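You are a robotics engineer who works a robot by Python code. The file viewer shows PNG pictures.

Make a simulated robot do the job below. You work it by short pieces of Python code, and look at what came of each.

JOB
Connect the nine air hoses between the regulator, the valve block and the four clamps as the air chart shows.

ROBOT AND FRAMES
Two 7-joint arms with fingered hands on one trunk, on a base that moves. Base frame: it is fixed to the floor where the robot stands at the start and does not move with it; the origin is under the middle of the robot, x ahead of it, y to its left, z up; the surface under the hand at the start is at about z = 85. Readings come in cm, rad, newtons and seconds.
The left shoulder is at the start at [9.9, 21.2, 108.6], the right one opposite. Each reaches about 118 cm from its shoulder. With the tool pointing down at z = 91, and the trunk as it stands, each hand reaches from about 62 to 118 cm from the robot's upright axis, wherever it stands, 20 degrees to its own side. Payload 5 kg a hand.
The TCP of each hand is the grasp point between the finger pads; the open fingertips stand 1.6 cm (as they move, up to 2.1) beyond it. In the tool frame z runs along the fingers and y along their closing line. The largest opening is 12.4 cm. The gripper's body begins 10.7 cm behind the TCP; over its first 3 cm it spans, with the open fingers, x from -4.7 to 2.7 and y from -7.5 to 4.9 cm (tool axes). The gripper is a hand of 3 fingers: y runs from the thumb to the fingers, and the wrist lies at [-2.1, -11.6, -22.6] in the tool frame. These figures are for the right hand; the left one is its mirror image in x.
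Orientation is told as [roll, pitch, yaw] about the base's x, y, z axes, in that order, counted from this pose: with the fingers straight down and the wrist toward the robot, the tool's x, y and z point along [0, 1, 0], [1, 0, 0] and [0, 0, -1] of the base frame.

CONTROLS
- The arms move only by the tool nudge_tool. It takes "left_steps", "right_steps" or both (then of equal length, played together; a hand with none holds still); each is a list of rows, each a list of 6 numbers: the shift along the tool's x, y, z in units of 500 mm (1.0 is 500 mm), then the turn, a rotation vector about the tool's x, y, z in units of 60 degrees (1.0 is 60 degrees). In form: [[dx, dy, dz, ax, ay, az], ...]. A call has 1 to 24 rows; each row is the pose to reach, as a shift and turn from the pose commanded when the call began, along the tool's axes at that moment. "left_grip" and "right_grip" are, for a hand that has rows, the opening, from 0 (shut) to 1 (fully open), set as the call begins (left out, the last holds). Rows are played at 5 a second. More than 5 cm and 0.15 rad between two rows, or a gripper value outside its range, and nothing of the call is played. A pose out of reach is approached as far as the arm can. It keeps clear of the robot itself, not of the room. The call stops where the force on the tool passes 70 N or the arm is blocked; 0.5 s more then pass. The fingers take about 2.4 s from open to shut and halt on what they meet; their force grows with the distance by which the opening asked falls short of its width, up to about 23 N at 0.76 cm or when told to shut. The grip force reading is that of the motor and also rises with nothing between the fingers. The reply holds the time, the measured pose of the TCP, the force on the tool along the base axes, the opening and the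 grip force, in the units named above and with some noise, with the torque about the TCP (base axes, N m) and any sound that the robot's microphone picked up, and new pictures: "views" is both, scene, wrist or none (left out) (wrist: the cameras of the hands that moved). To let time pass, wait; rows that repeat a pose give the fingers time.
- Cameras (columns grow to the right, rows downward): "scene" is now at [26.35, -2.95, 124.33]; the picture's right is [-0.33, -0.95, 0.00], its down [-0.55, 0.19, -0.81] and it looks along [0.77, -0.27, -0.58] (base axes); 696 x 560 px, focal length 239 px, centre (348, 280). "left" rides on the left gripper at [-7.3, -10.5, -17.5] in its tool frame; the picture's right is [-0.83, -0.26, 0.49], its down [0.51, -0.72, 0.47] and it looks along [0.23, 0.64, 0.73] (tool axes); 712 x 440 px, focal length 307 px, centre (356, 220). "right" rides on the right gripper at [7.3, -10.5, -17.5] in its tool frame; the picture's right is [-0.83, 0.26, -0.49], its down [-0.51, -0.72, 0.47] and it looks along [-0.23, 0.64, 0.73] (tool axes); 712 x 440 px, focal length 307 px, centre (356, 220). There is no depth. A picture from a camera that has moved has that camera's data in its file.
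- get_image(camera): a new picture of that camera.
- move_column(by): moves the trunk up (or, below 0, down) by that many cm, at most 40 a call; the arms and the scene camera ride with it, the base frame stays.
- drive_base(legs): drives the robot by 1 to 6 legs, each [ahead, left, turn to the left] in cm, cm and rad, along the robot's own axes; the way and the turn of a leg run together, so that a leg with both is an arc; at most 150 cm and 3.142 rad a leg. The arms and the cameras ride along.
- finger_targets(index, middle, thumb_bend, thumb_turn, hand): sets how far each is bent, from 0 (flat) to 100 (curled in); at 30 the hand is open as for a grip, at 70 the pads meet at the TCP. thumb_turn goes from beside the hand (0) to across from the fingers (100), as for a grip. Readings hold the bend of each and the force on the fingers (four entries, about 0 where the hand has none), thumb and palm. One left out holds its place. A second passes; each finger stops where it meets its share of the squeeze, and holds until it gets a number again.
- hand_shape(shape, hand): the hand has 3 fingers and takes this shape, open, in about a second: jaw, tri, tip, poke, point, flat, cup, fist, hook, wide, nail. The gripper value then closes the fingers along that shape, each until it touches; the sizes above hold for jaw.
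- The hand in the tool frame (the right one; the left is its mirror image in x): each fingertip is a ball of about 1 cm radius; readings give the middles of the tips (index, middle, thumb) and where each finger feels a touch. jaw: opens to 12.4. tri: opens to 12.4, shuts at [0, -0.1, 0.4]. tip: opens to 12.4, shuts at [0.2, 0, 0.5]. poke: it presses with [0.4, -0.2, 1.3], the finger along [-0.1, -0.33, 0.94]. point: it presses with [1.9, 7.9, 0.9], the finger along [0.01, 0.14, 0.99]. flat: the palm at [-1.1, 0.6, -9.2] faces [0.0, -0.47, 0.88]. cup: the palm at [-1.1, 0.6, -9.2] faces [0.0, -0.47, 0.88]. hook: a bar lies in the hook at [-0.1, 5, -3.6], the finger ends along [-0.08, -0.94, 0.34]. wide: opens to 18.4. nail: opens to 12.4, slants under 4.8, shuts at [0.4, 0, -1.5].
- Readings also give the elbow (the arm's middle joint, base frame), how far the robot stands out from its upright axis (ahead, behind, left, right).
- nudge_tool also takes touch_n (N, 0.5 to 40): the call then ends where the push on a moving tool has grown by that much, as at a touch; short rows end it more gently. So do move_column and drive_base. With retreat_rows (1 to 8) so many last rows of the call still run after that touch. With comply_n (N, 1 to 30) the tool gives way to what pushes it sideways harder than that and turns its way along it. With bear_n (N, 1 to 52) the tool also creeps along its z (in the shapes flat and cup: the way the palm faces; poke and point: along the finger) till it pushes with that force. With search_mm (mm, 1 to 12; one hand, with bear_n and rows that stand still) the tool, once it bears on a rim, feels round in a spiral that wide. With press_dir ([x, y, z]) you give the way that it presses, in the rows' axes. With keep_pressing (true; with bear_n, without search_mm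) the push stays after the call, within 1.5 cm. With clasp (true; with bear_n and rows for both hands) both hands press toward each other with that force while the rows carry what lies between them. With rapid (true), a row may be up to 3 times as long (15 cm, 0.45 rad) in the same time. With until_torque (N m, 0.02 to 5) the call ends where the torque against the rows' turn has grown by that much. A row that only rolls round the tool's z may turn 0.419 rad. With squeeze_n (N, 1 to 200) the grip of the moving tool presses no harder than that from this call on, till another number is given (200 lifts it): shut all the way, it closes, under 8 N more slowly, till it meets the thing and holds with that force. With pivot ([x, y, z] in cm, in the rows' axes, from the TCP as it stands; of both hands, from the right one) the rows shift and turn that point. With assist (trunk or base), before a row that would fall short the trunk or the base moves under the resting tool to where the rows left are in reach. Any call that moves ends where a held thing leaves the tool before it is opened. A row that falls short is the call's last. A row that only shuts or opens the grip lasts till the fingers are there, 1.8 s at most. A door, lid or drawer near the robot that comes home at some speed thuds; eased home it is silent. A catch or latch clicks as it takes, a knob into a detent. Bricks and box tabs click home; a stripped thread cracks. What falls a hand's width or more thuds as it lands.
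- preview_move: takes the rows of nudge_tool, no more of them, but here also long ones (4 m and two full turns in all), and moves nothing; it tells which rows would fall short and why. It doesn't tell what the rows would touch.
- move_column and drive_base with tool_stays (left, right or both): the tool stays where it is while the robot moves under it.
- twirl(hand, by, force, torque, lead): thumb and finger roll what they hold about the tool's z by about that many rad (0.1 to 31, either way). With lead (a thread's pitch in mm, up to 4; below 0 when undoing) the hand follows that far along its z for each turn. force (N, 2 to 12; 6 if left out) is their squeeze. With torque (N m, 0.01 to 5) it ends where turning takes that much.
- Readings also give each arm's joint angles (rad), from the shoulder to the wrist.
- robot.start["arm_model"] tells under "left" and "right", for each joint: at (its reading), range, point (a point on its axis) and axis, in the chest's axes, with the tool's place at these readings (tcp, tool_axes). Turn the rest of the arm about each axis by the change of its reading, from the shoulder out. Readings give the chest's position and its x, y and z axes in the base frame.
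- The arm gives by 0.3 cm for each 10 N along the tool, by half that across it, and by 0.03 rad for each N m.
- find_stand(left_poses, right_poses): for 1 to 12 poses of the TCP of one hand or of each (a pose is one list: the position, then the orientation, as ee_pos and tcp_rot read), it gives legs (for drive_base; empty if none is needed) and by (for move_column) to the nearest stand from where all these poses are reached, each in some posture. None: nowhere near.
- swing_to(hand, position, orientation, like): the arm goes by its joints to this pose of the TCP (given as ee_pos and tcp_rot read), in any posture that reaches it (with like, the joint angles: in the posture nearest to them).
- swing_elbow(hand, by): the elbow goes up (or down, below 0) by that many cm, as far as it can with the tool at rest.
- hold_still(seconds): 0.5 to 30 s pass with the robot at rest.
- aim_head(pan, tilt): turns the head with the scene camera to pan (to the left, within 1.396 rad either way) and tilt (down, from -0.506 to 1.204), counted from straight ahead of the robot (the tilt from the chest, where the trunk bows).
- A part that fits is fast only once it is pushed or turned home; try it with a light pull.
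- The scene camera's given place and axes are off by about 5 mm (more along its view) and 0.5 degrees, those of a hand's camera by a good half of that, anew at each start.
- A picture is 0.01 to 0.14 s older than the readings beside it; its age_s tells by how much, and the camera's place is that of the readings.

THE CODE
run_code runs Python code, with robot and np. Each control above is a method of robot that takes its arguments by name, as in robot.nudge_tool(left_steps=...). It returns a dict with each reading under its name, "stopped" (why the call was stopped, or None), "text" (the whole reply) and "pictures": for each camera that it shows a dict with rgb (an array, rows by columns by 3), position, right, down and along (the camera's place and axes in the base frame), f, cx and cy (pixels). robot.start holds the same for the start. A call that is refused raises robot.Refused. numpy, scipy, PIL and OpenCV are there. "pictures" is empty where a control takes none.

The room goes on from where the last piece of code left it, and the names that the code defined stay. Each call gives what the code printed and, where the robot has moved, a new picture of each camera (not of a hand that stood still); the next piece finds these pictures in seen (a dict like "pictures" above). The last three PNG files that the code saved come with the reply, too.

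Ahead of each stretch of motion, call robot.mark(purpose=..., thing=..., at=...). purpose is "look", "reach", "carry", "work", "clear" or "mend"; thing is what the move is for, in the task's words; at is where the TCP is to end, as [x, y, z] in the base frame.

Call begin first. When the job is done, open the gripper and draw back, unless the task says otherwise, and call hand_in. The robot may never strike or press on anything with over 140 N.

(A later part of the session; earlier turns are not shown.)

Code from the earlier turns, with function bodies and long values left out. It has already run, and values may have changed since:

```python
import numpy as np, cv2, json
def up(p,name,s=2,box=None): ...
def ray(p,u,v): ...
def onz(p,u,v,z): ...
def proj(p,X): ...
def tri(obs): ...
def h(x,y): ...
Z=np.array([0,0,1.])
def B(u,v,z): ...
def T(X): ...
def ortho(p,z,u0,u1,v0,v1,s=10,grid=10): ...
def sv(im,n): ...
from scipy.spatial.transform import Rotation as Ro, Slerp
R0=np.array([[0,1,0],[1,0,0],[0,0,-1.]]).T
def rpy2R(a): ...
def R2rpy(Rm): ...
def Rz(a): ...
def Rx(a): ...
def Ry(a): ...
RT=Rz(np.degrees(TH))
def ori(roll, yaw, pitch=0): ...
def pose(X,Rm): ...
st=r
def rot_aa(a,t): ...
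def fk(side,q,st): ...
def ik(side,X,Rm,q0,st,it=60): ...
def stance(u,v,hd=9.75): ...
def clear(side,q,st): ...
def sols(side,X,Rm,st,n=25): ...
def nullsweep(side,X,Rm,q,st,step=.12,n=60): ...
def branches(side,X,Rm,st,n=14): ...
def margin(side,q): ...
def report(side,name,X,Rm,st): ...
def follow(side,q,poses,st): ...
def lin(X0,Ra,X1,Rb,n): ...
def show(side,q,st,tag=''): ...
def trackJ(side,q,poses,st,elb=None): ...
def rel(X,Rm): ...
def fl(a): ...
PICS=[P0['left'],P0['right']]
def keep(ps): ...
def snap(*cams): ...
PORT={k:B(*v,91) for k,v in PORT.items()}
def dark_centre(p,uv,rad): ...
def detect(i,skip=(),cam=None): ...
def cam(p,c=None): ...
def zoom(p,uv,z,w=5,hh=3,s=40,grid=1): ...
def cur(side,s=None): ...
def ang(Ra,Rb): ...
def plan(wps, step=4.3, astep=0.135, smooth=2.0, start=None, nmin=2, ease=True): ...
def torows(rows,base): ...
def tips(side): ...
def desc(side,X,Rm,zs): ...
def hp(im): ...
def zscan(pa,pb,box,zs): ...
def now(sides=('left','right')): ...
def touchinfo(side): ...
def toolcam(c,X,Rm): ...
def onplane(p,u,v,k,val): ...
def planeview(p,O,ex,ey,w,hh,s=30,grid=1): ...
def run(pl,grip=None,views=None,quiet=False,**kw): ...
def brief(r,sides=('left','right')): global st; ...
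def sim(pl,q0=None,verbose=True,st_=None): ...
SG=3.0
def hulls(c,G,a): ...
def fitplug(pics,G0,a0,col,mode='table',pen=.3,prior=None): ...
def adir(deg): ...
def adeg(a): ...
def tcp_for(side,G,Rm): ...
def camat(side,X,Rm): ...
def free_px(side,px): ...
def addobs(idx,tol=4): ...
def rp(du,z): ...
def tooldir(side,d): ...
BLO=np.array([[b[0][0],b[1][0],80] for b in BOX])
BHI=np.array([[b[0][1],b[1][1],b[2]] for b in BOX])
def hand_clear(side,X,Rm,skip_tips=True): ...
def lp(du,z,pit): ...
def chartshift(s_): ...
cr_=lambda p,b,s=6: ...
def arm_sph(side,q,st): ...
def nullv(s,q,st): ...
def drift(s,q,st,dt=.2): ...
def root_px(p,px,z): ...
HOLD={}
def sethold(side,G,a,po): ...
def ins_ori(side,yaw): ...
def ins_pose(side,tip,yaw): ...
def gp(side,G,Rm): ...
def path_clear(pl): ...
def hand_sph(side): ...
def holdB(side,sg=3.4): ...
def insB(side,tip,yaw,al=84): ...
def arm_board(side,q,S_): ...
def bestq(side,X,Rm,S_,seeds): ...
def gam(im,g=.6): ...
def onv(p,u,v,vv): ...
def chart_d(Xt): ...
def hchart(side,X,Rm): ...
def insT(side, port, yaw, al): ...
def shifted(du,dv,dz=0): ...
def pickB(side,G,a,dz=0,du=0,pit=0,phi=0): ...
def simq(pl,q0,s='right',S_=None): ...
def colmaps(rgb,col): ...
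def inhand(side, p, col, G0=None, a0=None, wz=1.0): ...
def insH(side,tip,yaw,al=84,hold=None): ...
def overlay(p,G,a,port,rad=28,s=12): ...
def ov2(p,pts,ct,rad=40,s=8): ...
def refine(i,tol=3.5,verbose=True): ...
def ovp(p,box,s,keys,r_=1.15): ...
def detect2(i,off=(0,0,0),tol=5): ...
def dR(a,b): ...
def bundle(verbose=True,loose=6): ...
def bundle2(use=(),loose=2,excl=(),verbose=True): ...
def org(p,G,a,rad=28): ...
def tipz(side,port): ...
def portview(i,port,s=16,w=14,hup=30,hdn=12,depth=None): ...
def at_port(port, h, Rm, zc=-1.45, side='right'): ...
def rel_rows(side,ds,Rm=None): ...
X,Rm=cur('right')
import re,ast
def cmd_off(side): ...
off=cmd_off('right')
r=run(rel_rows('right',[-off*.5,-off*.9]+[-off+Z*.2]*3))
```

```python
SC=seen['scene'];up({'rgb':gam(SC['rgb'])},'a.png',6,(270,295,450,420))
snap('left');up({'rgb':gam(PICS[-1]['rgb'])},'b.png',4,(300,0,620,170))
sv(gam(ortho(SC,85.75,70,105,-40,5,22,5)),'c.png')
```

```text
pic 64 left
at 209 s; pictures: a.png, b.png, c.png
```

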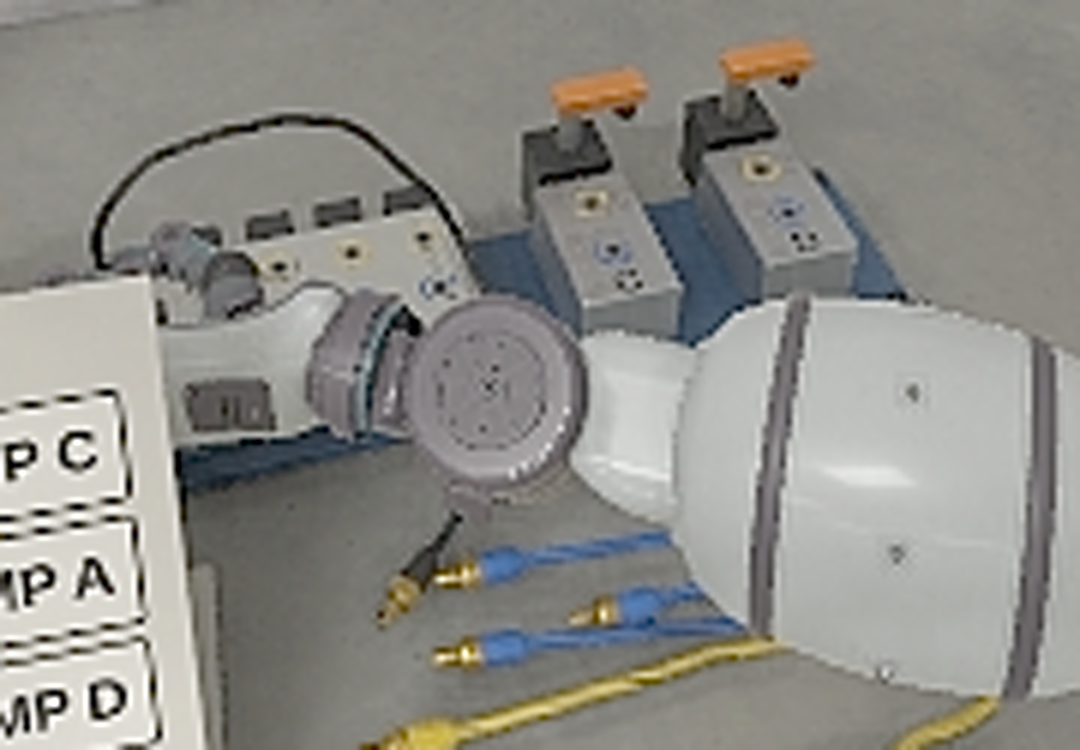

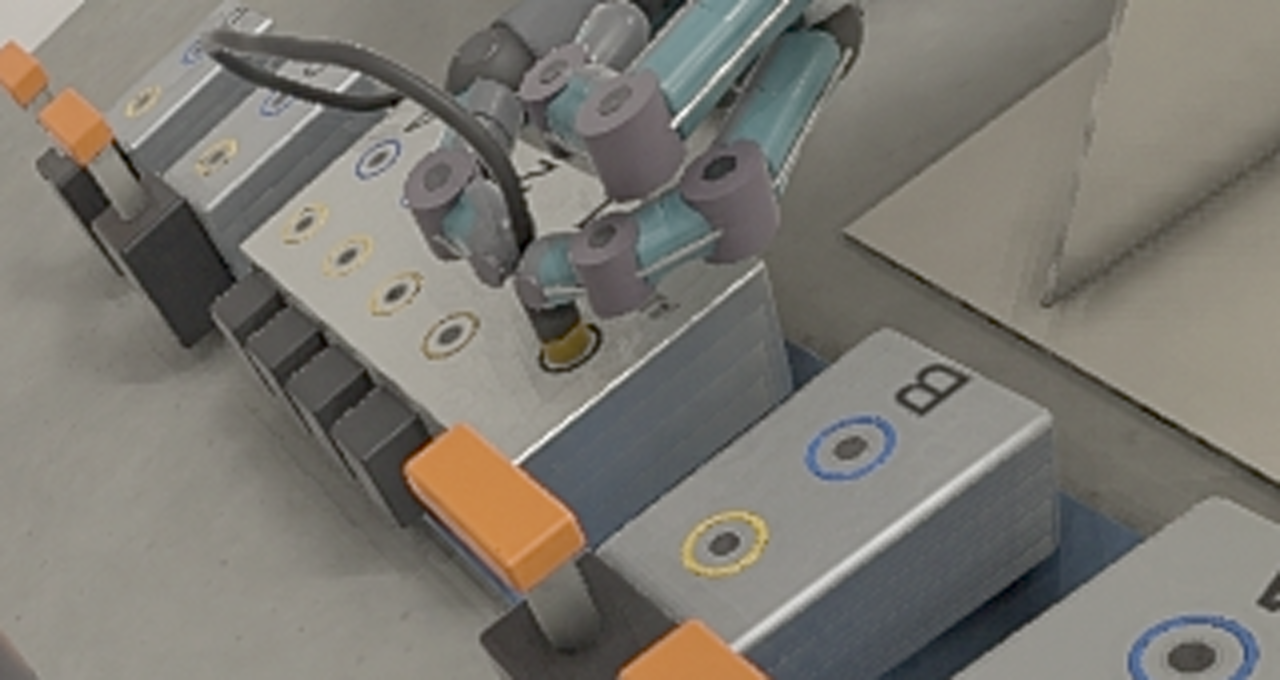

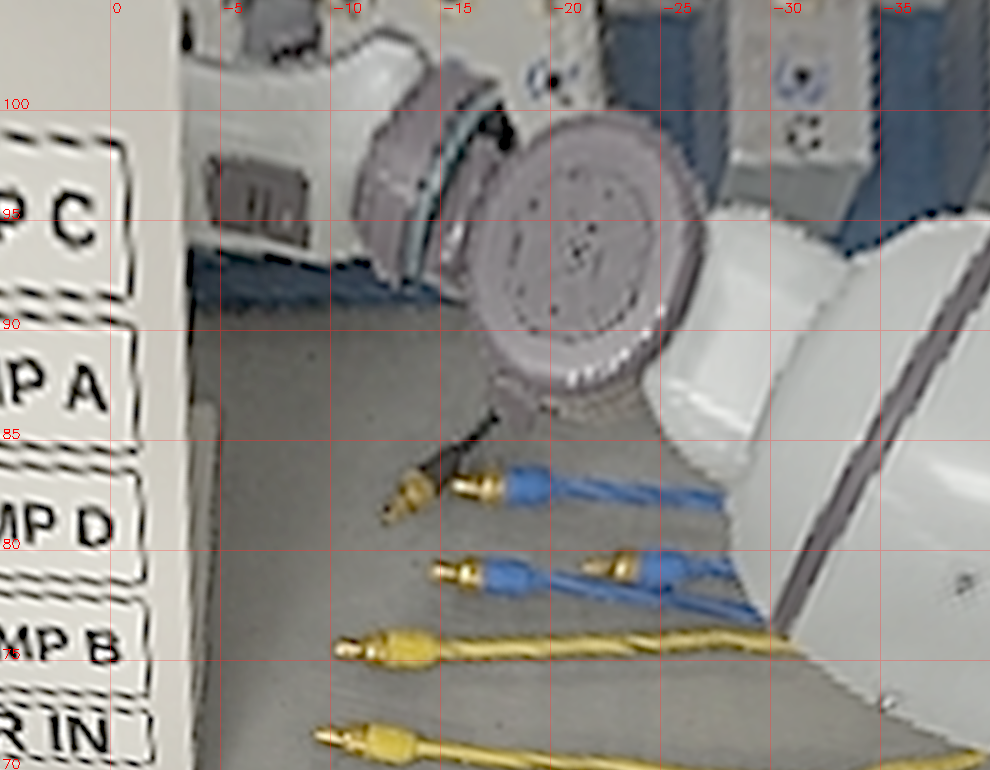

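```python
print(np.c_[BLO,BHI])
HOLD['left']=(np.array([-1.03,-.22,-.7]),np.array([-1.,0,.03]))
for port in('OUT','yA','bA','yB','bB'):
    for al in(84,72):
        row=[]
        for yaw in(130,145,160,175,190,205,220):
            X_,R_=insH('left',PORT[port]-Z*1.2,yaw,al);row.append('%d:%s/%.1f'%(yaw,hand_clear('left',X_,R_),np.min(hchart('left',X_,R_)) if not isinstance(hchart('left',X_,R_),tuple) else hchart('left',X_,R_)[0]))
        print(port,al,row)
```

```text
[[ 92.6  -22.4   80.   102.4    0.3   91.15]
 [102.3  -21.5   80.   104.8   -5.2   90.3 ]
 [ 92.3   14.91  80.   102.    21.11  91.15]
 [102.    15.81  80.   106.5   20.21  92.3 ]
 [102.9   12.61  80.   105.5   19.31  96.4 ]
 [ 92.43   4.93  80.   102.13  11.13  91.15]
 [102.13   5.83  80.   106.63  10.23  92.3 ]
 [103.03   2.63  80.   105.63   9.33  96.4 ]
 [ 92.96 -33.01  80.   102.66 -26.81  91.15]
 [102.66 -32.11  80.   107.16 -27.71  92.3 ]
 [103.56 -35.31  80.   106.16 -28.61  96.4 ]
 [ 93.13 -44.02  80.   102.83 -37.82  91.15]
 [102.83 -43.12  80.   107.33 -38.72  92.3 ]
 [103.73 -46.32  80.   106.33 -39.62  96.4 ]
 [ 91.5   25.3   80.   101.    30.6   91.2 ]
 [ 91.   -48.    80.   105.    34.    86.  ]
 [ 60.   -80.    80.   135.    50.    84.9 ]]
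OUT 84 ['130:(1.3, 1, 14)/1.3', '145:(1.3, 1, 14)/3.4', '160:(1.3, 1, 14)/4.6', '175:(1.3, 1, 14)/5.8', '190:(1.3, 1, 14)/7.4', '205:(1.3, 1, 14)/9.1', '220:(1.5, 1, 14)/9.7']
OUT 72 ['130:(1.6, 1, 14)/2.0', '145:(1.6, 1, 14)/3.5', '160:(1.6, 1, 14)/4.7', '175:(1.6, 1, 14)/5.6', '190:(1.6, 1, 14)/6.9', '205:(1.6, 1, 14)/8.5', '220:(1.6, 1, 14)/9.1']
yA 84 ['130:(0.9, 11, 14)/2.3', '145:(0.9, 11, 14)/3.2', '160:(0.8, 9, 3)/5.0', '175:(0.0, 9, 4)/6.0', '190:(-1.0, 9, 4)/8.0', '205:(-1.4, 9, 4)/9.3', '220:(-1.4, 9, 4)/10.5']
yA 72 ['130:(1.5, 9, 3)/4.3', '145:(1.0, 9, 4)/4.8', '160:(0.0, 9, 4)/6.2', '175:(-0.9, 9, 4)/6.8', '190:(-1.4, 9, 4)/8.3', '205:(-1.4, 9, 4)/9.4', '220:(-1.5, 10, 4)/10.4']
bA 84 ['130:(0.9, 11, 14)/-0.1', '145:(0.9, 11, 14)/-0.3', '160:(0.9, 11, 14)/1.7', '175:(0.9, 11, 14)/2.5', '190:(0.9, 11, 14)/4.3', '205:(-0.1, 10, 4)/5.9', '220:(-1.2, 10, 4)/7.0']
bA 72 ['130:(1.6, 1, 2)/1.6', '145:(1.6, 1, 2)/1.4', '160:(1.6, 1, 2)/2.8', '175:(1.6, 1, 2)/3.4', '190:(0.9, 10, 4)/4.7', '205:(-0.3, 10, 4)/6.2', '220:(-1.1, 11, 4)/6.9']
yB 84 ['130:(-1.6, 17, 14)/2.2', '145:(-1.6, 17, 14)/8.2', '160:(-1.1, 10, 4)/9.3', '175:(-3.1, 12, 4)/10.6', '190:(-3.5, 12, 4)/12.2', '205:(-3.3, 13, 4)/13.5', '220:(-3.5, 13, 4)/14.7']
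yB 72 ['130:(-0.8, 17, 14)/4.4', '145:(-0.8, 17, 14)/9.2', '160:(-1.5, 10, 4)/10.0', '175:(-2.6, 11, 4)/11.2', '190:(-2.6, 11, 4)/12.6', '205:(-2.1, 11, 4)/13.7', '220:(-1.9, 13, 4)/14.0']
bB 84 ['130:(0.6, 17, 14)/-0.7', '145:(-1.6, 17, 14)/4.7', '160:(-1.6, 17, 14)/7.1', '175:(0.7, 12, 4)/7.8', '190:(-2.1, 12, 4)/9.7', '205:(-3.5, 12, 4)/10.8', '220:(-3.3, 12, 4)/11.5']
bB 72 ['130:(0.6, 17, 14)/0.8', '145:(-0.8, 17, 14)/6.1', '160:(-0.8, 17, 14)/7.1', '175:(0.9, 12, 4)/8.5', '190:(-1.2, 12, 4)/10.0', '205:(-1.9, 12, 4)/10.4', '220:(-1.9, 12, 4)/10.8']
at 209 s; pictures: none, as the robot has not moved
```

```python
def plug_clear(side,X,Rm,keys,top=3.4):
    if not keys: return 9
    H=hand_sph(side);C=X+H[:,:3]@Rm.T;d=9
    for k in keys:
        P=PORT[k];zz=np.clip(C[:,2],P[2],P[2]+top);d=min(d,(np.linalg.norm(C-np.c_[np.tile(P[:2],(len(C),1)),zz],axis=1)-H[:,3]-.75).min())
    return d
def poseT(side,port,yaw,al,h=2.6):
    s=1 if side=='right' else -1;Rm=ori(-s*al,s*yaw);return PORT[port]+Z*h-Rm@np.array([s*.42,-.2,-.9]),Rm
qR=np.array(st['right_joint angles'])
for port,keys in(('yB',['IN']),('bB',['IN','yB']),('yA',['IN']),('bA',['IN','yA']),('OUT',['IN'])):
    print(port)
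    for al in(84,78,72,66,60):
        best=[]
        for yaw in range(100,150,4):
            X_,R_=poseT('right',port,yaw,al);m=min(hand_clear('right',X_,R_)[0],plug_clear('right',X_,R_,keys),hchart('right',X_,R_));best.append((m,yaw,hand_clear('right',X_,R_),round(plug_clear('right',X_,R_,keys),1),round(hchart('right',X_,R_),1)))
        b=max(best);X_,R_=poseT('right',port,b[1],al);o=[]
        for du in(0,8,16):
            q_=bestq('right',X_,R_,shifted(du,0),[qR]);o.append(None if q_ is None else round(q_[0],1))
        print('  al',al,'yaw',b[1],b[2:],'arm',o)
```

```text
yB
  al 84 yaw 108 ((1.5, 1, 5), np.float64(2.3), np.float64(2.9)) arm [np.float64(5.8), np.float64(6.2), np.float64(6.5)]
  al 78 yaw 116 ((1.7, 1, 5), np.float64(1.8), np.float64(3.0)) arm [np.float64(8.1), np.float64(8.5), np.float64(8.7)]
  al 72 yaw 116 ((1.9, 1, 5), np.float64(2.0), np.float64(3.7)) arm [np.float64(7.6), np.float64(8.0), np.float64(8.4)]
  al 66 yaw 116 ((2.1, 1, 5), np.float64(2.2), np.float64(4.5)) arm [np.float64(7.1), np.float64(7.5), np.float64(7.8)]
  al 60 yaw 112 ((2.3, 1, 5), np.float64(2.7), np.float64(3.7)) arm [np.float64(5.3), np.float64(5.5), None]
bB
  al 84 yaw 112 ((1.5, 1, 5), np.float64(2.7), np.float64(-0.1)) arm [np.float64(6.0), np.float64(6.3), np.float64(6.5)]
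  al 78 yaw 108 ((1.7, 1, 5), np.float64(2.8), np.float64(0.3)) arm [np.float64(4.4), np.float64(4.6), np.float64(4.6)]
  al 72 yaw 112 ((1.9, 1, 5), np.float64(2.6), np.float64(0.8)) arm [np.float64(5.2), np.float64(5.4), np.float64(5.6)]
  al 66 yaw 136 ((1.9, 17, 0), np.float64(1.9), np.float64(1.7)) arm [np.float64(10.7), np.float64(10.8), np.float64(10.8)]
  al 60 yaw 116 ((2.3, 1, 5), np.float64(2.4), np.float64(2.0)) arm [np.float64(5.1), np.float64(5.3), None]
yA
  al 84 yaw 120 ((1.2, 11, 5), np.float64(6.3), np.float64(1.3)) arm [np.float64(2.8), np.float64(4.8), np.float64(5.2)]
  al 78 yaw 120 ((1.6, 17, 0), np.float64(6.6), np.float64(1.9)) arm [np.float64(3.1), np.float64(4.4), np.float64(5.2)]
  al 72 yaw 120 ((1.9, 1, 2), np.float64(6.7), np.float64(2.7)) arm [np.float64(2.5), np.float64(3.8), np.float64(4.9)]
  al 66 yaw 116 ((2.1, 1, 2), np.float64(8.2), np.float64(2.3)) arm [np.float64(0.6), np.float64(1.4), np.float64(2.7)]
  al 60 yaw 116 ((2.0, 9, 4), np.float64(8.2), np.float64(2.9)) arm [np.float64(0.0), np.float64(1.5), None]
bA
  al 84 yaw 132 ((1.2, 17, 0), np.float64(2.1), np.float64(2.4)) arm [None, np.float64(5.2), np.float64(4.6)]
  al 78 yaw 128 ((1.7, 1, 2), np.float64(2.2), np.float64(1.9)) arm [np.float64(3.6), np.float64(4.2), np.float64(4.8)]
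  al 72 yaw 128 ((1.9, 1, 2), np.float64(2.2), np.float64(2.9)) arm [np.float64(3.1), np.float64(3.7), np.float64(4.3)]
  al 66 yaw 128 ((2.1, 1, 2), np.float64(2.2), np.float64(3.3)) arm [np.float64(2.7), np.float64(3.4), np.float64(4.0)]
  al 60 yaw 124 ((2.3, 1, 2), np.float64(2.2), np.float64(2.2)) arm [np.float64(0.7), np.float64(1.7), np.float64(2.6)]
OUT
  al 84 yaw 124 ((1.2, 11, 2), 9, np.float64(0.6)) arm [np.float64(-3.3), np.float64(-0.4), np.float64(0.7)]
  al 78 yaw 124 ((1.7, 1, 14), 9, np.float64(0.9)) arm [np.float64(-2.8), np.float64(-0.5), np.float64(1.4)]
  al 72 yaw 124 ((1.9, 1, 14), 9, np.float64(1.3)) arm [np.float64(-3.3), np.float64(-1.0), np.float64(1.2)]
  al 66 yaw 124 ((2.1, 1, 14), 9, np.float64(1.7)) arm [np.float64(-3.4), np.float64(-0.7), np.float64(1.6)]
  al 60 yaw 148 ((2.2, 1, 14), np.float64(7.7), np.float64(3.2)) arm [np.float64(0.9), np.float64(4.6), np.float64(7.5)]
at 209 s; pictures: none, as the robot has not moved
```

```python
import time
t0=time.time()
for al,yaw in((78,126),(72,128),(72,132),(66,132),(66,140),(60,148)):
    X_,R_=poseT('right','OUT',yaw,al);print('al',al,'yaw',yaw,hand_clear('right',X_,R_),round(hchart('right',X_,R_),1),round(plug_clear('right',X_,R_,['IN']),1))
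    for du in(8,14,20):
        o=[]
        for dv in(-12,0,12):
            q_=bestq('right',X_,R_,shifted(du,dv),[qR]);o.append(None if q_ is None else round(float(q_[0]),1))
        print('    du',du,o)
print(time.time()-t0)
up(PICS[47],'a.png',3,(400,0,712,230))
```

```text
al 78 yaw 126 (1.6, 17, 5) 0.8 9
    du 8 [0.2, -0.0, -1.2]
    du 14 [1.7, 1.5, 0.4]
    du 20 [2.6, 2.7, 2.0]
al 72 yaw 128 (1.3, 17, 5) 1.2 9
    du 8 [0.2, -0.0, -1.1]
    du 14 [1.8, 1.6, 0.6]
    du 20 [3.2, 3.3, 2.6]
al 72 yaw 132 (0.1, 17, 5) 1.3 8.7
    du 8 [1.2, 1.0, -0.2]
    du 14 [2.9, 2.6, 1.5]
    du 20 [4.4, 4.3, 3.4]
al 66 yaw 132 (1.7, 17, 5) 1.7 9
    du 8 [0.7, 1.3, -0.5]
    du 14 [2.7, 3.2, 2.4]
    du 20 [None, 4.8, 4.2]
al 66 yaw 140 (1.4, 17, 5) 2.1 8.5
    du 8 [2.7, 2.5, 1.3]
    du 14 [4.7, 4.4, 3.1]
    du 20 [6.8, 7.0, 6.0]
al 60 yaw 148 (2.2, 1, 14) 3.2 7.7
    du 8 [4.5, 4.6, 3.3]
    du 14 [6.8, 6.7, 5.6]
    du 20 [8.5, 8.6, 7.7]
3.571897029876709
at 209 s; pictures: a.png
```

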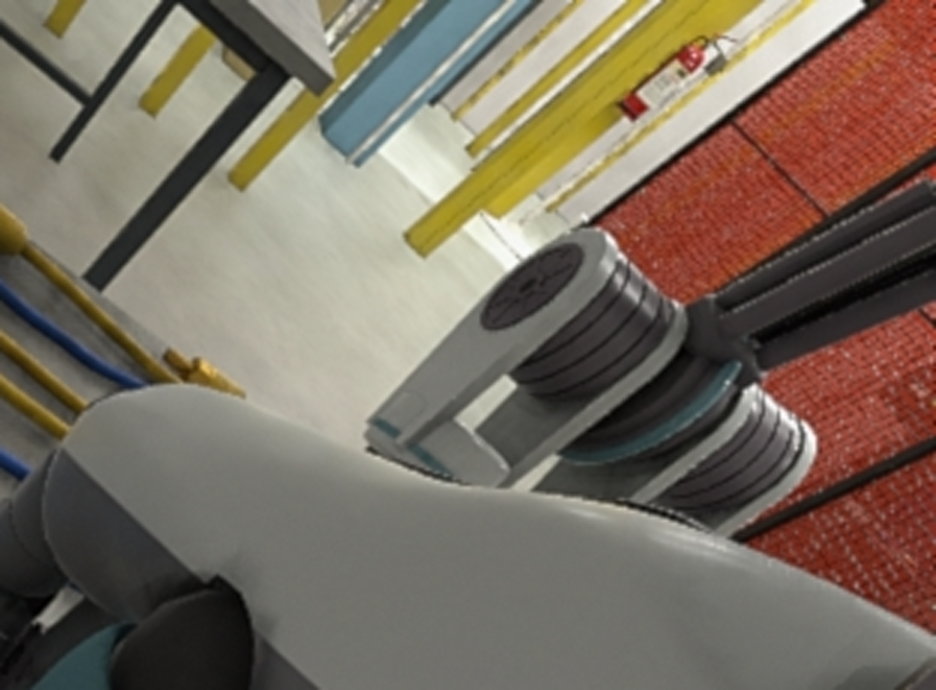

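```python
GL=B(83.2,-14.7,85.75);aL=adir(132)
X,Rm=cur('right');hv=pickB('right',GL,aL,6)
back=lambda X,Rm,d,h:(X-Rm[:,2]*d+Z*h,Rm)
pl=plan({'right':[back(X,Rm,.3,0),back(X,Rm,3,1.5),(B(92,-9,100),ori(-55,90)),(B(85,-14,96),ori(-10,50)),hv]},step=3.5,astep=.13)
q1=sim(pl);path_clear(pl);simq(pl,{'right':np.array(st['right_joint angles'])})
pk=pickB('right',GL,aL,0);q2=sim(plan({'right':[pk]},start={'right':hv}),q1)
```

```text
sim right 18 rows bad 10 minclr [-3.1 14.6 25.7] low 88.6 mg 0.00 dq 0.30 q [ 2.28  0.45 -2.57  2.19  2.86  0.47 -0.93] elb [ 71. -45. 154.]
  arm-arm 22.9
  hand-board right (4.4, 6, 0)
0 [98.6 -1.8 95.7] [ 0.89  0.72 -1.22  1.82  1.9   0.06 -2.51] ok elb [ 56. -55. 107.] [ 3.4 14.6 30.3]
1 [97.1 -2.5 96.7] [ 1.02  0.78 -1.4   1.89  2.04  0.18 -2.55] ok elb [ 58. -58. 112.] [ 2.7 15.1 28.2]
2 [95.6 -3.8 97.7] [ 1.2   0.83 -1.6   1.97  2.29  0.31 -2.65] ok elb [ 60. -59. 117.] [ 2.6 15.6 26.6]
3 [94.7 -5.1 98.3] [ 1.36  0.85 -1.75  2.04  2.54  0.42 -2.71] ok elb [ 62. -60. 121.] [ 1.9 16.  25.9]
4 [93.7 -6.5 98.9] [ 1.51  0.85 -1.89  2.1   2.74  0.51 -2.72] ok elb [ 63. -60. 126.] [ 0.9 16.5 25.7]
5 [92.8 -7.8 99.5] [ 1.7   0.83 -2.07  2.15  2.86  0.58 -2.63] ok elb [ 65. -59. 132.] [ 0.3 16.9 26.4]
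6 [91.9 -8.9 99.7] [ 1.96  0.72 -2.34  2.18  2.86  0.65 -2.32] ok elb [ 68. -56. 140.] [ 0.2 17.  29.9]
7 [91.  -9.7 99.4] [ 2.11  0.6  -2.51  2.2   2.86  0.7  -2.06] ok elb [ 70. -52. 146.] [ 0.2 16.9 34. ]
8 [ 90.2 -10.3  99. ] [ 2.18  0.53 -2.57  2.21  2.86  0.72 -1.88] BAD elb [ 71. -49. 150.] [-1.  16.5 36.8]
9 [ 89.4 -10.9  98.5] [ 2.23  0.49 -2.57  2.22  2.86  0.71 -1.74] BAD elb [ 71. -47. 152.] [-3.1 16.1 38.6]
10 [ 88.5 -11.5  98. ] [ 2.27  0.45 -2.57  2.23  2.86  0.7  -1.61] BAD elb [ 71. -45. 154.] [-1.1 16.2 40.4]
11 [ 87.7 -12.1  97.5] [ 2.32  0.41 -2.57  2.25  2.86  0.67 -1.46] BAD elb [ 71. -44. 156.] [-0.7 16.5 42.1]
12 [ 86.8 -12.7  97. ] [ 2.36  0.38 -2.57  2.26  2.86  0.63 -1.32] BAD elb [ 70. -42. 158.] [-0.8 17.1 43.7]
13 [ 86.  -13.3  96.6] [ 2.4   0.35 -2.57  2.27  2.86  0.59 -1.17] BAD elb [ 70. -41. 160.] [-0.8 17.7 45. ]
14 [ 85.2 -13.9  95.6] [ 2.4   0.34 -2.57  2.26  2.86  0.54 -1.04] BAD elb [ 70. -40. 160.] [-1.  17.8 45.2]
15 [ 84.5 -14.5  93.5] [ 2.36  0.38 -2.57  2.24  2.86  0.5  -0.97] BAD elb [ 70. -42. 158.] [-0.6 16.8 43.4]
16 [ 84.  -15.   91.4] [ 2.3   0.43 -2.57  2.2   2.86  0.48 -0.94] BAD elb [ 71. -44. 155.] [-0.9 15.9 41.2]
17 [ 83.8 -15.2  90.7] [ 2.28  0.45 -2.57  2.19  2.86  0.47 -0.93] BAD elb [ 71. -45. 154.] [-0.6 15.7 40.5]
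sim right 4 rows bad 4 minclr [-1.  13.2 39.4] low 106.8 mg 0.00 dq 0.06 q [ 2.11  0.47 -2.57  2.09  2.86  0.5  -1.  ] elb [ 73. -46. 147.]
  arm-arm 26.5
at 209 s; pictures: none, as the robot has not moved
```

```python
def simf(side,rows,q,S_,keys=(),skip=0):
    prev=fk(side,q,S_)[:2];mg=9;cl=np.full(3,99.);dq=0;bad=0;hb=99;low=99;pc=9
    for i,(X,Rm) in enumerate(rows):
        qp=q;q=drift(side,q,S_)
        for Xi,Ri in lin(prev[0],prev[1],X,Rm,2): q,ok=ik(side,Xi,Ri,q,S_,12)
        prev=(X,Rm);bad+=not ok;mg=min(mg,margin(side,q));dq=max(dq,np.abs(q-qp).max())
        if i>=skip:
            cl=np.minimum(cl,clear(side,q,S_));hb=min(hb,hand_clear(side,X,Rm)[0],arm_board(side,q,S_));pc=min(pc,plug_clear(side,X,Rm,keys))
    return dict(q=q,mg=round(mg,2),cl=cl.round(1),dq=round(dq,2),bad=bad,hb=round(hb,1),pc=round(pc,1),n=len(rows),elb=T(fk(side,q,S_)[2][3]).round())
q0=np.array(st['right_joint angles'])
qh,ok=ik('right',*hv,np.array([1.7,1.0,-1.9,1.9,1.3,-1.5,0]),st);print(qh,ok,clear('right',qh,st))
for x in nullsweep('right',*hv,qh,st,.3,12): print(x,T(fk('right',x,st)[2][3]).round(),np.round(clear('right',x,st),1))
t0=time.time()
for v1 in((B(97,-5,99),ori(-65,115)),(B(97,-6,100),ori(-55,108)),(B(97,-4,100),ori(-60,125))):
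  for v2 in((B(92,-14,101),ori(-25,105)),(B(90,-18,100),ori(-15,90)),(B(92,-14,101),ori(-15,120))):
    pl=plan({'right':[back(X,Rm,.1,0),back(X,Rm,1.8,.8),v1,v2,(hv[0]+Z*3,ori(0,55)),hv]},step=3.5,astep=.13)
    print(simf('right',pl['right'],q0,st,skip=3))
print(time.time()-t0)
```

```text
[ 1.43  0.96 -1.71  2.13  0.76 -0.79  0.71] True (np.float64(8.912782598866004), np.float64(20.380154792890316), np.float64(22.297702784719178))
[ 2.08  0.68 -2.53  2.13  0.35 -0.47  1.51] [ 68. -55. 145.] [ 8.9 19.6 30.9]
[ 2.    0.76 -2.41  2.13  0.48 -0.52  1.31] [ 67. -57. 141.] [ 8.9 19.8 28.3]
[ 1.89  0.83 -2.27  2.13  0.59 -0.57  1.12] [ 65. -60. 137.] [ 8.9 20.  25.9]
[ 1.75  0.89 -2.1   2.13  0.67 -0.64  0.96] [ 63. -62. 133.] [ 8.9 20.2 24.1]
[ 1.6   0.94 -1.91  2.13  0.72 -0.71  0.82] [ 61. -63. 129.] [ 8.9 20.3 22.9]
[ 1.43  0.96 -1.71  2.13  0.76 -0.79  0.71] [ 59. -63. 125.] [ 8.9 20.4 22.3]
[ 1.26  0.96 -1.5   2.13  0.78 -0.86  0.6 ] [ 57. -63. 121.] [ 8.9 20.4 22.2]
[ 1.08  0.95 -1.29  2.13  0.79 -0.94  0.5 ] [ 55. -63. 117.] [ 8.9 20.4 22.7]
[ 0.91  0.91 -1.09  2.13  0.79 -1.02  0.4 ] [ 53. -62. 113.] [ 8.9 20.3 23.8]
[ 0.76  0.84 -0.89  2.13  0.78 -1.11  0.3 ] [ 51. -60. 108.] [ 8.9 20.1 25.8]
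[ 0.62  0.74 -0.7   2.13  0.75 -1.21  0.18] [ 48. -57. 103.] [ 8.9 19.8 28.9]
[ 0.5   0.62 -0.53  2.13  0.71 -1.32  0.05] [ 45. -52.  99.] [ 8.9 19.4 33.3]
[ 0.42  0.47 -0.38  2.13  0.65 -1.44 -0.09] [ 43. -47.  94.] [ 8.9 18.9 39.2]
[ 0.36  0.3  -0.25  2.13  0.58 -1.54 -0.24] [ 41. -40.  91.] [ 8.9 18.3 46.1]
[ 0.33  0.13 -0.13  2.13  0.48 -1.64 -0.4 ] [ 40. -32.  89.] [ 8.9 17.7 53.8]
[ 0.32 -0.04 -0.01  2.13  0.37 -1.72 -0.57] [ 40. -24.  89.] [ 8.9 15.7 60.2]
[ 0.32 -0.21  0.1   2.13  0.26 -1.77 -0.75] [ 40. -16.  90.] [ 8.9 13.4 61.8]
[ 0.35 -0.38  0.21  2.13  0.13 -1.81 -0.93] [41. -9. 92.] [ 8.9 11.5 62.8]
{'q': array([ 2.28,  0.45, -2.57,  2.19,  2.86,  0.47, -0.93]), 'mg': np.float64(0.0), 'cl': array([-0.6, 15.7, 26.1]), 'dq': np.float64(0.2), 'bad': 9, 'hb': 4.4, 'pc': 9, 'n': 21, 'elb': array([ 71., -45., 154.])}
{'q': array([ 2.28,  0.45, -2.57,  2.19,  2.86,  0.47, -0.93]), 'mg': np.float64(0.0), 'cl': array([-0.6, 15.7, 26. ]), 'dq': np.float64(0.25), 'bad': 10, 'hb': 4.4, 'pc': 9, 'n': 20, 'elb': array([ 71., -45., 154.])}
{'q': array([ 2.28,  0.45, -2.57,  2.19,  2.86,  0.47, -0.93]), 'mg': np.float64(0.0), 'cl': array([-0.6, 15.7, 26.1]), 'dq': np.float64(0.34), 'bad': 7, 'hb': 4.4, 'pc': 9, 'n': 23, 'elb': array([ 71., -45., 154.])}
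{'q': array([ 2.28,  0.45, -2.57,  2.19,  2.86,  0.47, -0.93]), 'mg': np.float64(0.0), 'cl': array([-0.6, 15.7, 27. ]), 'dq': np.float64(0.26), 'bad': 10, 'hb': 4.4, 'pc': 9, 'n': 20, 'elb': array([ 71., -45., 154.])}
{'q': array([ 2.28,  0.45, -2.57,  2.19,  2.86,  0.47, -0.93]), 'mg': np.float64(0.0), 'cl': array([-0.6, 15.7, 27. ]), 'dq': np.float64(0.26), 'bad': 10, 'hb': 4.4, 'pc': 9, 'n': 20, 'elb': array([ 71., -45., 154.])}
{'q': array([ 2.28,  0.45, -2.57,  2.19,  2.86,  0.47, -0.93]), 'mg': np.float64(0.0), 'cl': array([-0.6, 15.7, 27. ]), 'dq': np.float64(0.27), 'bad': 7, 'hb': 4.4, 'pc': 9, 'n': 23, 'elb': array([ 71., -45., 154.])}
{'q': array([ 2.28,  0.45, -2.57,  2.19,  2.86,  0.47, -0.93]), 'mg': np.float64(0.0), 'cl': array([-0.6, 15.7, 26.1]), 'dq': np.float64(0.32), 'bad': 8, 'hb': 4.4, 'pc': 9, 'n': 22, 'elb': array([ 71., -45., 154.])}
{'q': array([ 2.28,  0.45, -2.57,  2.19,  2.86,  0.47, -0.93]), 'mg': np.float64(0.0), 'cl': array([-0.6, 15.7, 25.8]), 'dq': np.float64(0.41), 'bad': 8, 'hb': 4.4, 'pc': 9, 'n': 21, 'elb': array([ 71., -45., 154.])}
{'q': array([ 2.28,  0.45, -2.57,  2.19,  2.86,  0.47, -0.93]), 'mg': np.float64(0.0), 'cl': array([-0.6, 15.7, 26.5]), 'dq': np.float64(0.53), 'bad': 6, 'hb': 4.4, 'pc': 9, 'n': 24, 'elb': array([ 71., -45., 154.])}
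1.6415493488311768
at 209 s; pictures: none, as the robot has not moved
```

```python
def ikpos(side,P,q,S_,loc=np.zeros(3)):
    q=q.copy()
    for i in range(25):
        p,Rc,J,A=fk(side,q,S_);p=p+Rc@loc;e=P-p
        if np.linalg.norm(e)<.01: break
        Jm=np.cross(A[:4],p-J[:4]).T;q[:4]+=Jm.T@np.linalg.solve(Jm@Jm.T+1*np.eye(3),e)
    return q
def ypr(Rm):
    M=RT.T@Rm@R0.T;y,p,r_=Ro.from_matrix(M).as_euler('ZYX',degrees=True);return np.round([r_,y,p])
q=q0.copy()
for P,w in((T(X)+[-1.2,-.5,.6],(1.75,-.15,-2.35)),((95.5,-4,97.5),(1.55,-.3,-2.0)),((93,-7.5,98),(1.3,-.5,-1.4)),((89,-11.5,97),(1.0,-.7,-.5)),((85,-14.5,94),(.8,-.8,.4))):
    q[4:]=w;q=ikpos('right',B(*P),q,st);p,Rc=fk('right',q,st)[:2];print(T(p),ypr(Rc),q,np.round(clear('right',q,st),1),hand_clear('right',p,Rc))
print(ypr(Rm))
```

```text
[98.13 -2.08 95.93] [-80. 115.   3.] [ 0.89  0.74 -1.15  1.82  1.75 -0.15 -2.35] [ 3.7 16.2 29.7] (3.5, 1, 0)
[95.5 -4.  97.5] [-72. 117.   1.] [ 0.91  0.8  -1.12  1.91  1.55 -0.3  -2.  ] [ 4.  18.1 27.3] (5.7, 1, 0)
[93.  -7.5 98. ] [-54. 110.  -4.] [ 0.95  0.86 -1.08  2.    1.3  -0.5  -1.4 ] [ 3.3 19.8 25.2] (7.1, 9, 0)
[ 89.  -11.5  97. ] [-27.  83. -11.] [ 0.96  0.91 -1.06  2.1   1.   -0.7  -0.5 ] [ 4.  21.1 23.5] (8.4, 9, 0)
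[ 85.  -14.5  94. ] [  2.  44. -10.] [ 0.92  0.98 -1.09  2.15  0.8  -0.8   0.4 ] [ 9.  23.2 21.6] (7.0, 6, 0)
[-84. 108.  -0.]
at 209 s; pictures: none, as the robot has not moved
```

```python
def away(X,Rm,hv,yw=118):
    return [(X+B(-.1,0,.05),Rm),(X+B(-1.2,-.5,.6),ori(-79,yw-2)),(B(95.5,-4,97.5),ori(-70,yw)),(B(93,-7.5,98.5),ori(-52,yw-6)),(B(89,-11.5,97.5),ori(-25,85,-6)),(hv[0]+B(1,.7,2.5),ori(0,50)),hv]
for yw in(114,118,122):
    pl=plan({'right':away(X,Rm,hv,yw)},step=3.5,astep=.13)
    for dq in(0,.05): print(yw,simf('right',pl['right'],q0+np.r_[0,0,0,0,0,dq,0],st,['IN'],skip=2))
pl=plan({'right':away(X,Rm,hv,120)},step=3.5,astep=.13);simq(pl,{'right':q0})
```

```text
114 {'q': array([ 2.28,  0.45, -2.57,  2.19,  2.86,  0.47, -0.93]), 'mg': np.float64(0.0), 'cl': array([-0.6, 15.7, 26. ]), 'dq': np.float64(0.26), 'bad': 8, 'hb': 4.4, 'pc': np.float64(2.8), 'n': 19, 'elb': array([ 71., -45., 154.])}
114 {'q': array([ 2.28,  0.45, -2.57,  2.19,  2.86,  0.47, -0.93]), 'mg': np.float64(0.0), 'cl': array([-0.6, 15.7, 26. ]), 'dq': np.float64(0.26), 'bad': 8, 'hb': 4.4, 'pc': np.float64(2.8), 'n': 19, 'elb': array([ 71., -45., 154.])}
118 {'q': array([ 2.28,  0.45, -2.57,  2.19,  2.86,  0.47, -0.93]), 'mg': np.float64(0.0), 'cl': array([-0.6, 15.7, 25.3]), 'dq': np.float64(0.4), 'bad': 9, 'hb': 4.4, 'pc': np.float64(2.2), 'n': 19, 'elb': array([ 71., -45., 154.])}
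118 {'q': array([ 2.28,  0.45, -2.57,  2.19,  2.86,  0.47, -0.93]), 'mg': np.float64(0.0), 'cl': array([-0.6, 15.7, 25.3]), 'dq': np.float64(0.42), 'bad': 9, 'hb': 4.4, 'pc': np.float64(2.2), 'n': 19, 'elb': array([ 71., -45., 154.])}
122 {'q': array([ 1.01,  0.93, -1.2 ,  2.13,  0.79, -0.97,  0.46]), 'mg': np.float64(0.39), 'cl': array([ 3. , 17.9, 23.1]), 'dq': np.float64(0.31), 'bad': 0, 'hb': 4.2, 'pc': np.float64(1.3), 'n': 20, 'elb': array([ 54., -63., 115.])}
122 {'q': array([ 0.99,  0.93, -1.18,  2.13,  0.79, -0.98,  0.45]), 'mg': np.float64(0.39), 'cl': array([ 3. , 17.9, 23.2]), 'dq': np.float64(0.31), 'bad': 0, 'hb': 4.2, 'pc': np.float64(1.3), 'n': 20, 'elb': array([ 54., -62., 115.])}
0 [99.1 -1.7 95.4] [ 0.84  0.7  -1.14  1.8   1.87 -0.02 -2.51] ok elb [ 55. -55. 106.] [ 3.8 14.9 31.1]
1 [98.5 -1.9 95.7] [ 0.82  0.71 -1.07  1.8   1.9  -0.16 -2.52] ok elb [ 54. -55. 106.] [ 3.8 16.2 30.8]
2 [97.2 -2.8 96.5] [ 0.91  0.76 -1.14  1.83  1.92 -0.24 -2.43] ok elb [ 56. -57. 109.] [ 4.2 17.7 28.8]
3 [95.7 -4.1 97.3] [ 1.08  0.84 -1.31  1.89  1.84 -0.23 -2.17] ok elb [ 58. -59. 114.] [ 4.5 18.7 26.2]
4 [94.5 -5.4 97.9] [ 1.27  0.88 -1.51  1.94  1.65 -0.2  -1.8 ] ok elb [ 60. -61. 120.] [ 3.6 19.1 24.7]
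5 [93.5 -6.7 98.3] [ 1.36  0.9  -1.58  1.97  1.45 -0.26 -1.45] ok elb [ 60. -62. 123.] [ 3.2 19.4 24.1]
6 [92.7 -7.8 98.4] [ 1.37  0.92 -1.56  2.    1.33 -0.35 -1.23] ok elb [ 60. -62. 123.] [ 3.  19.6 23.7]
7 [91.9 -8.6 98.2] [ 1.35  0.93 -1.52  2.03  1.23 -0.41 -1.01] ok elb [ 60. -62. 123.] [ 2.8 19.7 23.4]
8 [91.2 -9.3 98.1] [ 1.32  0.93 -1.48  2.05  1.15 -0.47 -0.83] ok elb [ 59. -62. 122.] [ 2.8 19.8 23.2]
9 [ 90.5 -10.   97.9] [ 1.3   0.94 -1.45  2.06  1.1  -0.54 -0.67] ok elb [ 59. -63. 122.] [ 3.  19.9 23.1]
10 [ 89.7 -10.8  97.7] [ 1.29  0.94 -1.42  2.08  1.08 -0.6  -0.54] ok elb [ 58. -63. 122.] [ 3.2 20.1 23. ]
11 [ 89.  -11.5  97.3] [ 1.27  0.94 -1.4   2.09  1.05 -0.66 -0.4 ] ok elb [ 58. -63. 121.] [ 3.6 20.2 22.9]
12 [ 88.3 -12.   96.7] [ 1.25  0.94 -1.38  2.09  1.02 -0.71 -0.27] ok elb [ 58. -63. 121.] [ 4.  20.2 22.9]
13 [ 87.6 -12.5  96. ] [ 1.23  0.94 -1.36  2.1   0.99 -0.75 -0.14] ok elb [ 58. -63. 120.] [ 4.6 20.1 22.9]
14 [ 86.9 -13.   95.3] [ 1.21  0.94 -1.34  2.1   0.97 -0.8  -0.01] ok elb [ 57. -63. 120.] [ 5.3 20.1 22.9]
15 [ 86.1 -13.5  94.6] [ 1.19  0.94 -1.33  2.1   0.96 -0.84  0.11] ok elb [ 57. -63. 119.] [ 6.1 20.1 22.9]
16 [ 85.4 -14.   93.8] [ 1.17  0.94 -1.31  2.1   0.96 -0.88  0.22] ok elb [ 57. -63. 119.] [ 7.1 20.2 22.9]
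17 [ 84.7 -14.6  92.6] [ 1.14  0.94 -1.3   2.11  0.9  -0.91  0.35] ok elb [ 56. -63. 118.] [ 8.  20.3 22.8]
18 [ 84.  -15.   91.3] [ 1.1   0.95 -1.29  2.12  0.82 -0.93  0.46] ok elb [ 55. -63. 117.] [ 8.7 20.3 22.7]
19 [ 83.8 -15.2  90.7] [ 1.08  0.95 -1.29  2.13  0.79 -0.94  0.5 ] ok elb [ 55. -63. 117.] [ 8.9 20.4 22.7]
at 209 s; pictures: none, as the robot has not moved
```

```python
pl=plan({'right':away(X,Rm,hv,123)},step=3.5,astep=.13);pl['right']=[(X,Rm)]*2+pl['right'];print(simf('right',pl['right'],q0,st,['IN'],skip=4))
print(robot.preview_move(right_steps=torows(pl['right'],cur('right')))['text'][:300])
robot.mark(purpose='clear',thing='black plug in AIR IN',at=fl(pl['right'][7][0]))
r=run({'right':pl['right'][:8]},grip={'right':.21})
print(simf('right',pl['right'][8:],np.array(st['right_joint angles']),st,['IN']))
```

```text
{'q': array([ 0.99,  0.93, -1.18,  2.13,  0.79, -0.98,  0.45]), 'mg': np.float64(0.39), 'cl': array([ 3. , 18. , 23.2]), 'dq': np.float64(0.3), 'bad': 0, 'hb': 4.1, 'pc': np.float64(1.2), 'n': 22, 'elb': array([ 54., -62., 115.])}
every row is in reach
right fingertips at the last pose, as now bent (base frame): [[85.1, 0.3, 92.3], [86.0, -1.8, 98.0], [84.3, -1.6, 92.6]]
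r t=211.9 tcp [93.88 -6.61 98.21] F [-0.  -0.1 -0.3] gap 2.73 grip 0.0 q [ 1.2   0.89 -1.37  1.94  1.62 -0.39 -1.72] clr [ 3.9 19.8 24.5]
{'q': array([ 1.01,  0.93, -1.2 ,  2.13,  0.79, -0.98,  0.46]), 'mg': np.float64(0.39), 'cl': array([ 3. , 19.9, 23.1]), 'dq': np.float64(0.25), 'bad': 0, 'hb': 4.4, 'pc': np.float64(7.8), 'n': 14, 'elb': array([ 54., -63., 115.])}
at 212 s; pictures: scene, right
```

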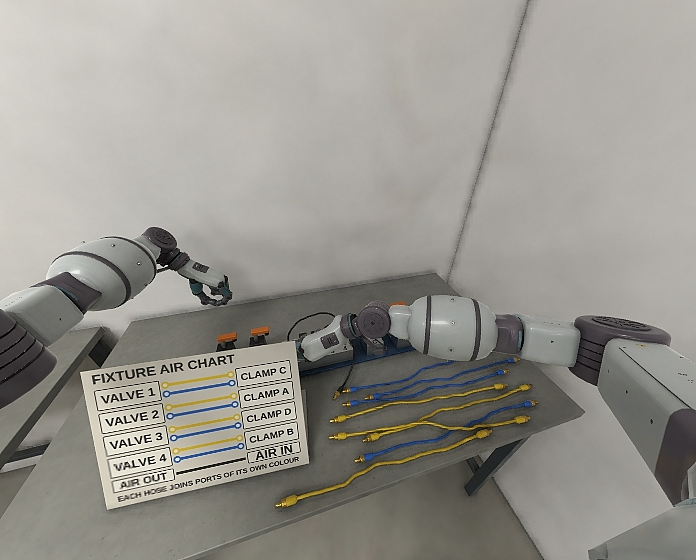

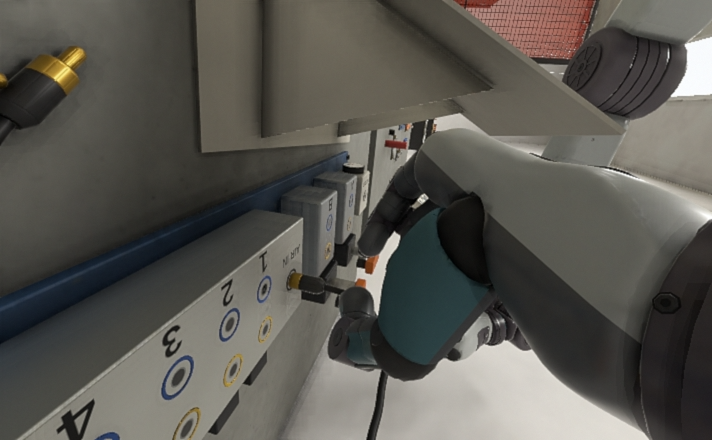

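```python
snap('right');i=len(PICS)-1;c=refine(i);pR=cam(PICS[i])
G,a,ov,sc=fitplug([pR],GL,aL,'k');print(T(G),adeg(a),sc)
sv(np.hstack([gam(zoom(pR,(83,-15),85.75,6,5,50,1)),gam(zoom(seen['scene'],(83,-15),85.75,6,5,50,1))]),'a.png')
up({'rgb':gam(PICS[i]['rgb'])},'b.png',8,(300,130,420,230))
```

```text
pic 65 right
refine 65 [ 0.43  1.41 -0.98 -0.23  0.03 -0.17] [('y1', [0.2, -0.0]), ('y2', [0.1, -0.0]), ('b1', [-0.2, 0.3]), ('b2', [-0.1, 0.0]), ('b3', [0.0, -0.1])]
[ 83.19 -15.44  85.75] 134.10871460751486 0.7284373641014099
at 212 s; pictures: a.png, b.png
```

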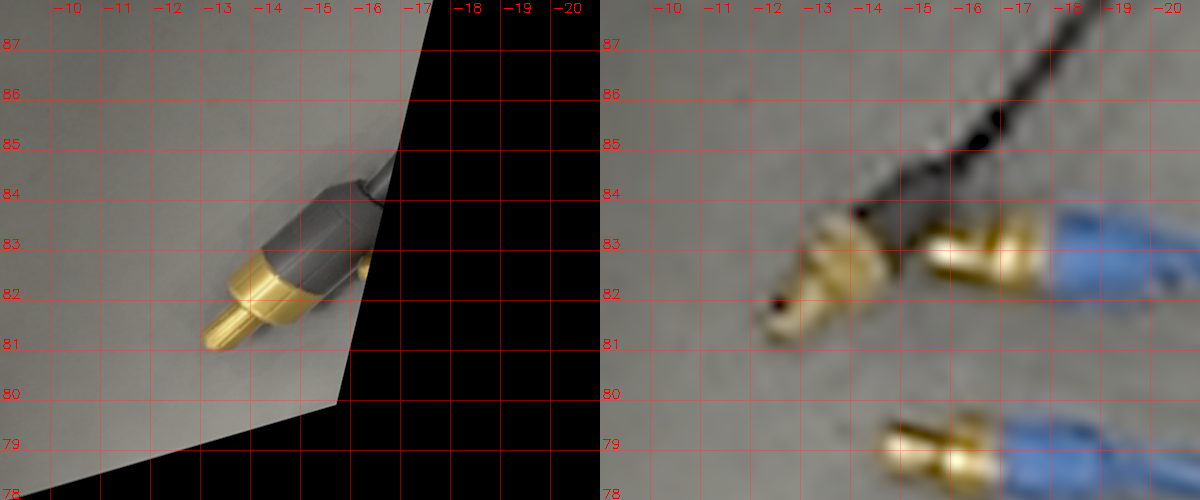

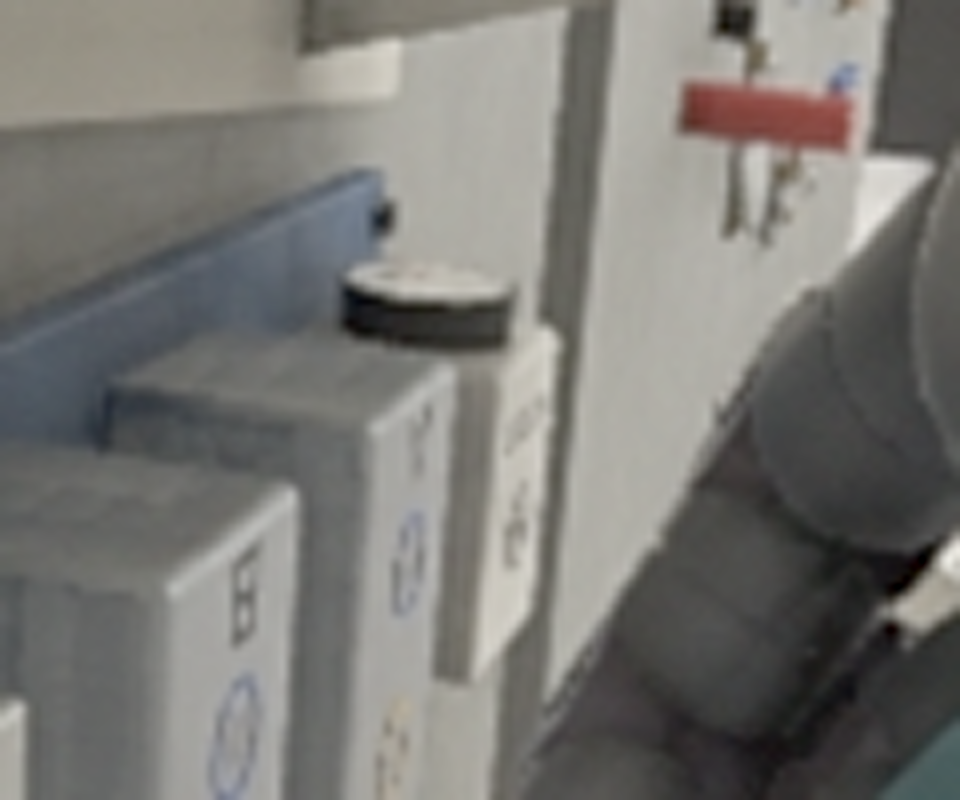

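```python
GL=B(83.19,-15.44,85.75);aL=adir(134)
def pickS(side,G,a,s,dz=0,dy=0,yawadd=0):
    yaw=adeg(a)-(90 if side=='right' else -90);o0_=ori(0,yaw);o=ori(0,yaw+yawadd)
    P=G-a*(s-SG)+o0_[:,1]*dy;return (tcp_for(side,np.r_[P[:2],86.25+dz],o),o)
hv=pickS('right',GL,aL,1.7,4,.3)
pl=plan({'right':[(B(89,-11.5,97.5),ori(-25,85,-6)),(hv[0]+B(1,.7,3.5),ori(0,52)),hv,pickS('right',GL,aL,1.7,.9,.3)]},step=3.2,astep=.13)
print(simf('right',pl['right'],np.array(st['right_joint angles']),st,['IN']))
robot.mark(purpose='reach',thing='black hose (free plug)',at=fl(pickS('right',GL,aL,3.3,0,2.6)[0]))
r=run(pl,views='wrist');tips('right')
G,a,ov,sc=fitplug([cam(PICS[-1])],GL,aL,'k');print(T(G),adeg(a),sc);sv(ov,'a.png')
```

```text
{'q': array([ 0.92,  0.9 , -1.2 ,  2.08,  0.73, -0.91,  0.41]), 'mg': np.float64(0.41), 'cl': array([ 3. , 19.5, 23.3]), 'dq': np.float64(0.26), 'bad': 0, 'hb': 2.4, 'pc': np.float64(6.7), 'n': 16, 'elb': array([ 53., -62., 112.])}
r t=215.5 tcp [ 82.73 -14.35  85.68] F [-0.1 -0.2  0.4] gap 2.73 grip 0.1 q [ 0.9   0.9  -1.18  2.08  0.73 -0.92  0.4 ] clr [ 9.4 19.6 24.1]
pic 66 right
right tips [ 0.39  2.3  -1.37] [ 0.28 -2.46 -1.55] world [ 84.11 -12.47  87.05] [ 80.77 -15.86  87.23] ff [0.1, 0.0, 0.0, 0.0, 0.0, 0.1]
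[ 83.11 -15.21  85.75] 132.70812938606724 0.9803128838539124
at 216 s; pictures: scene, right, a.png
```

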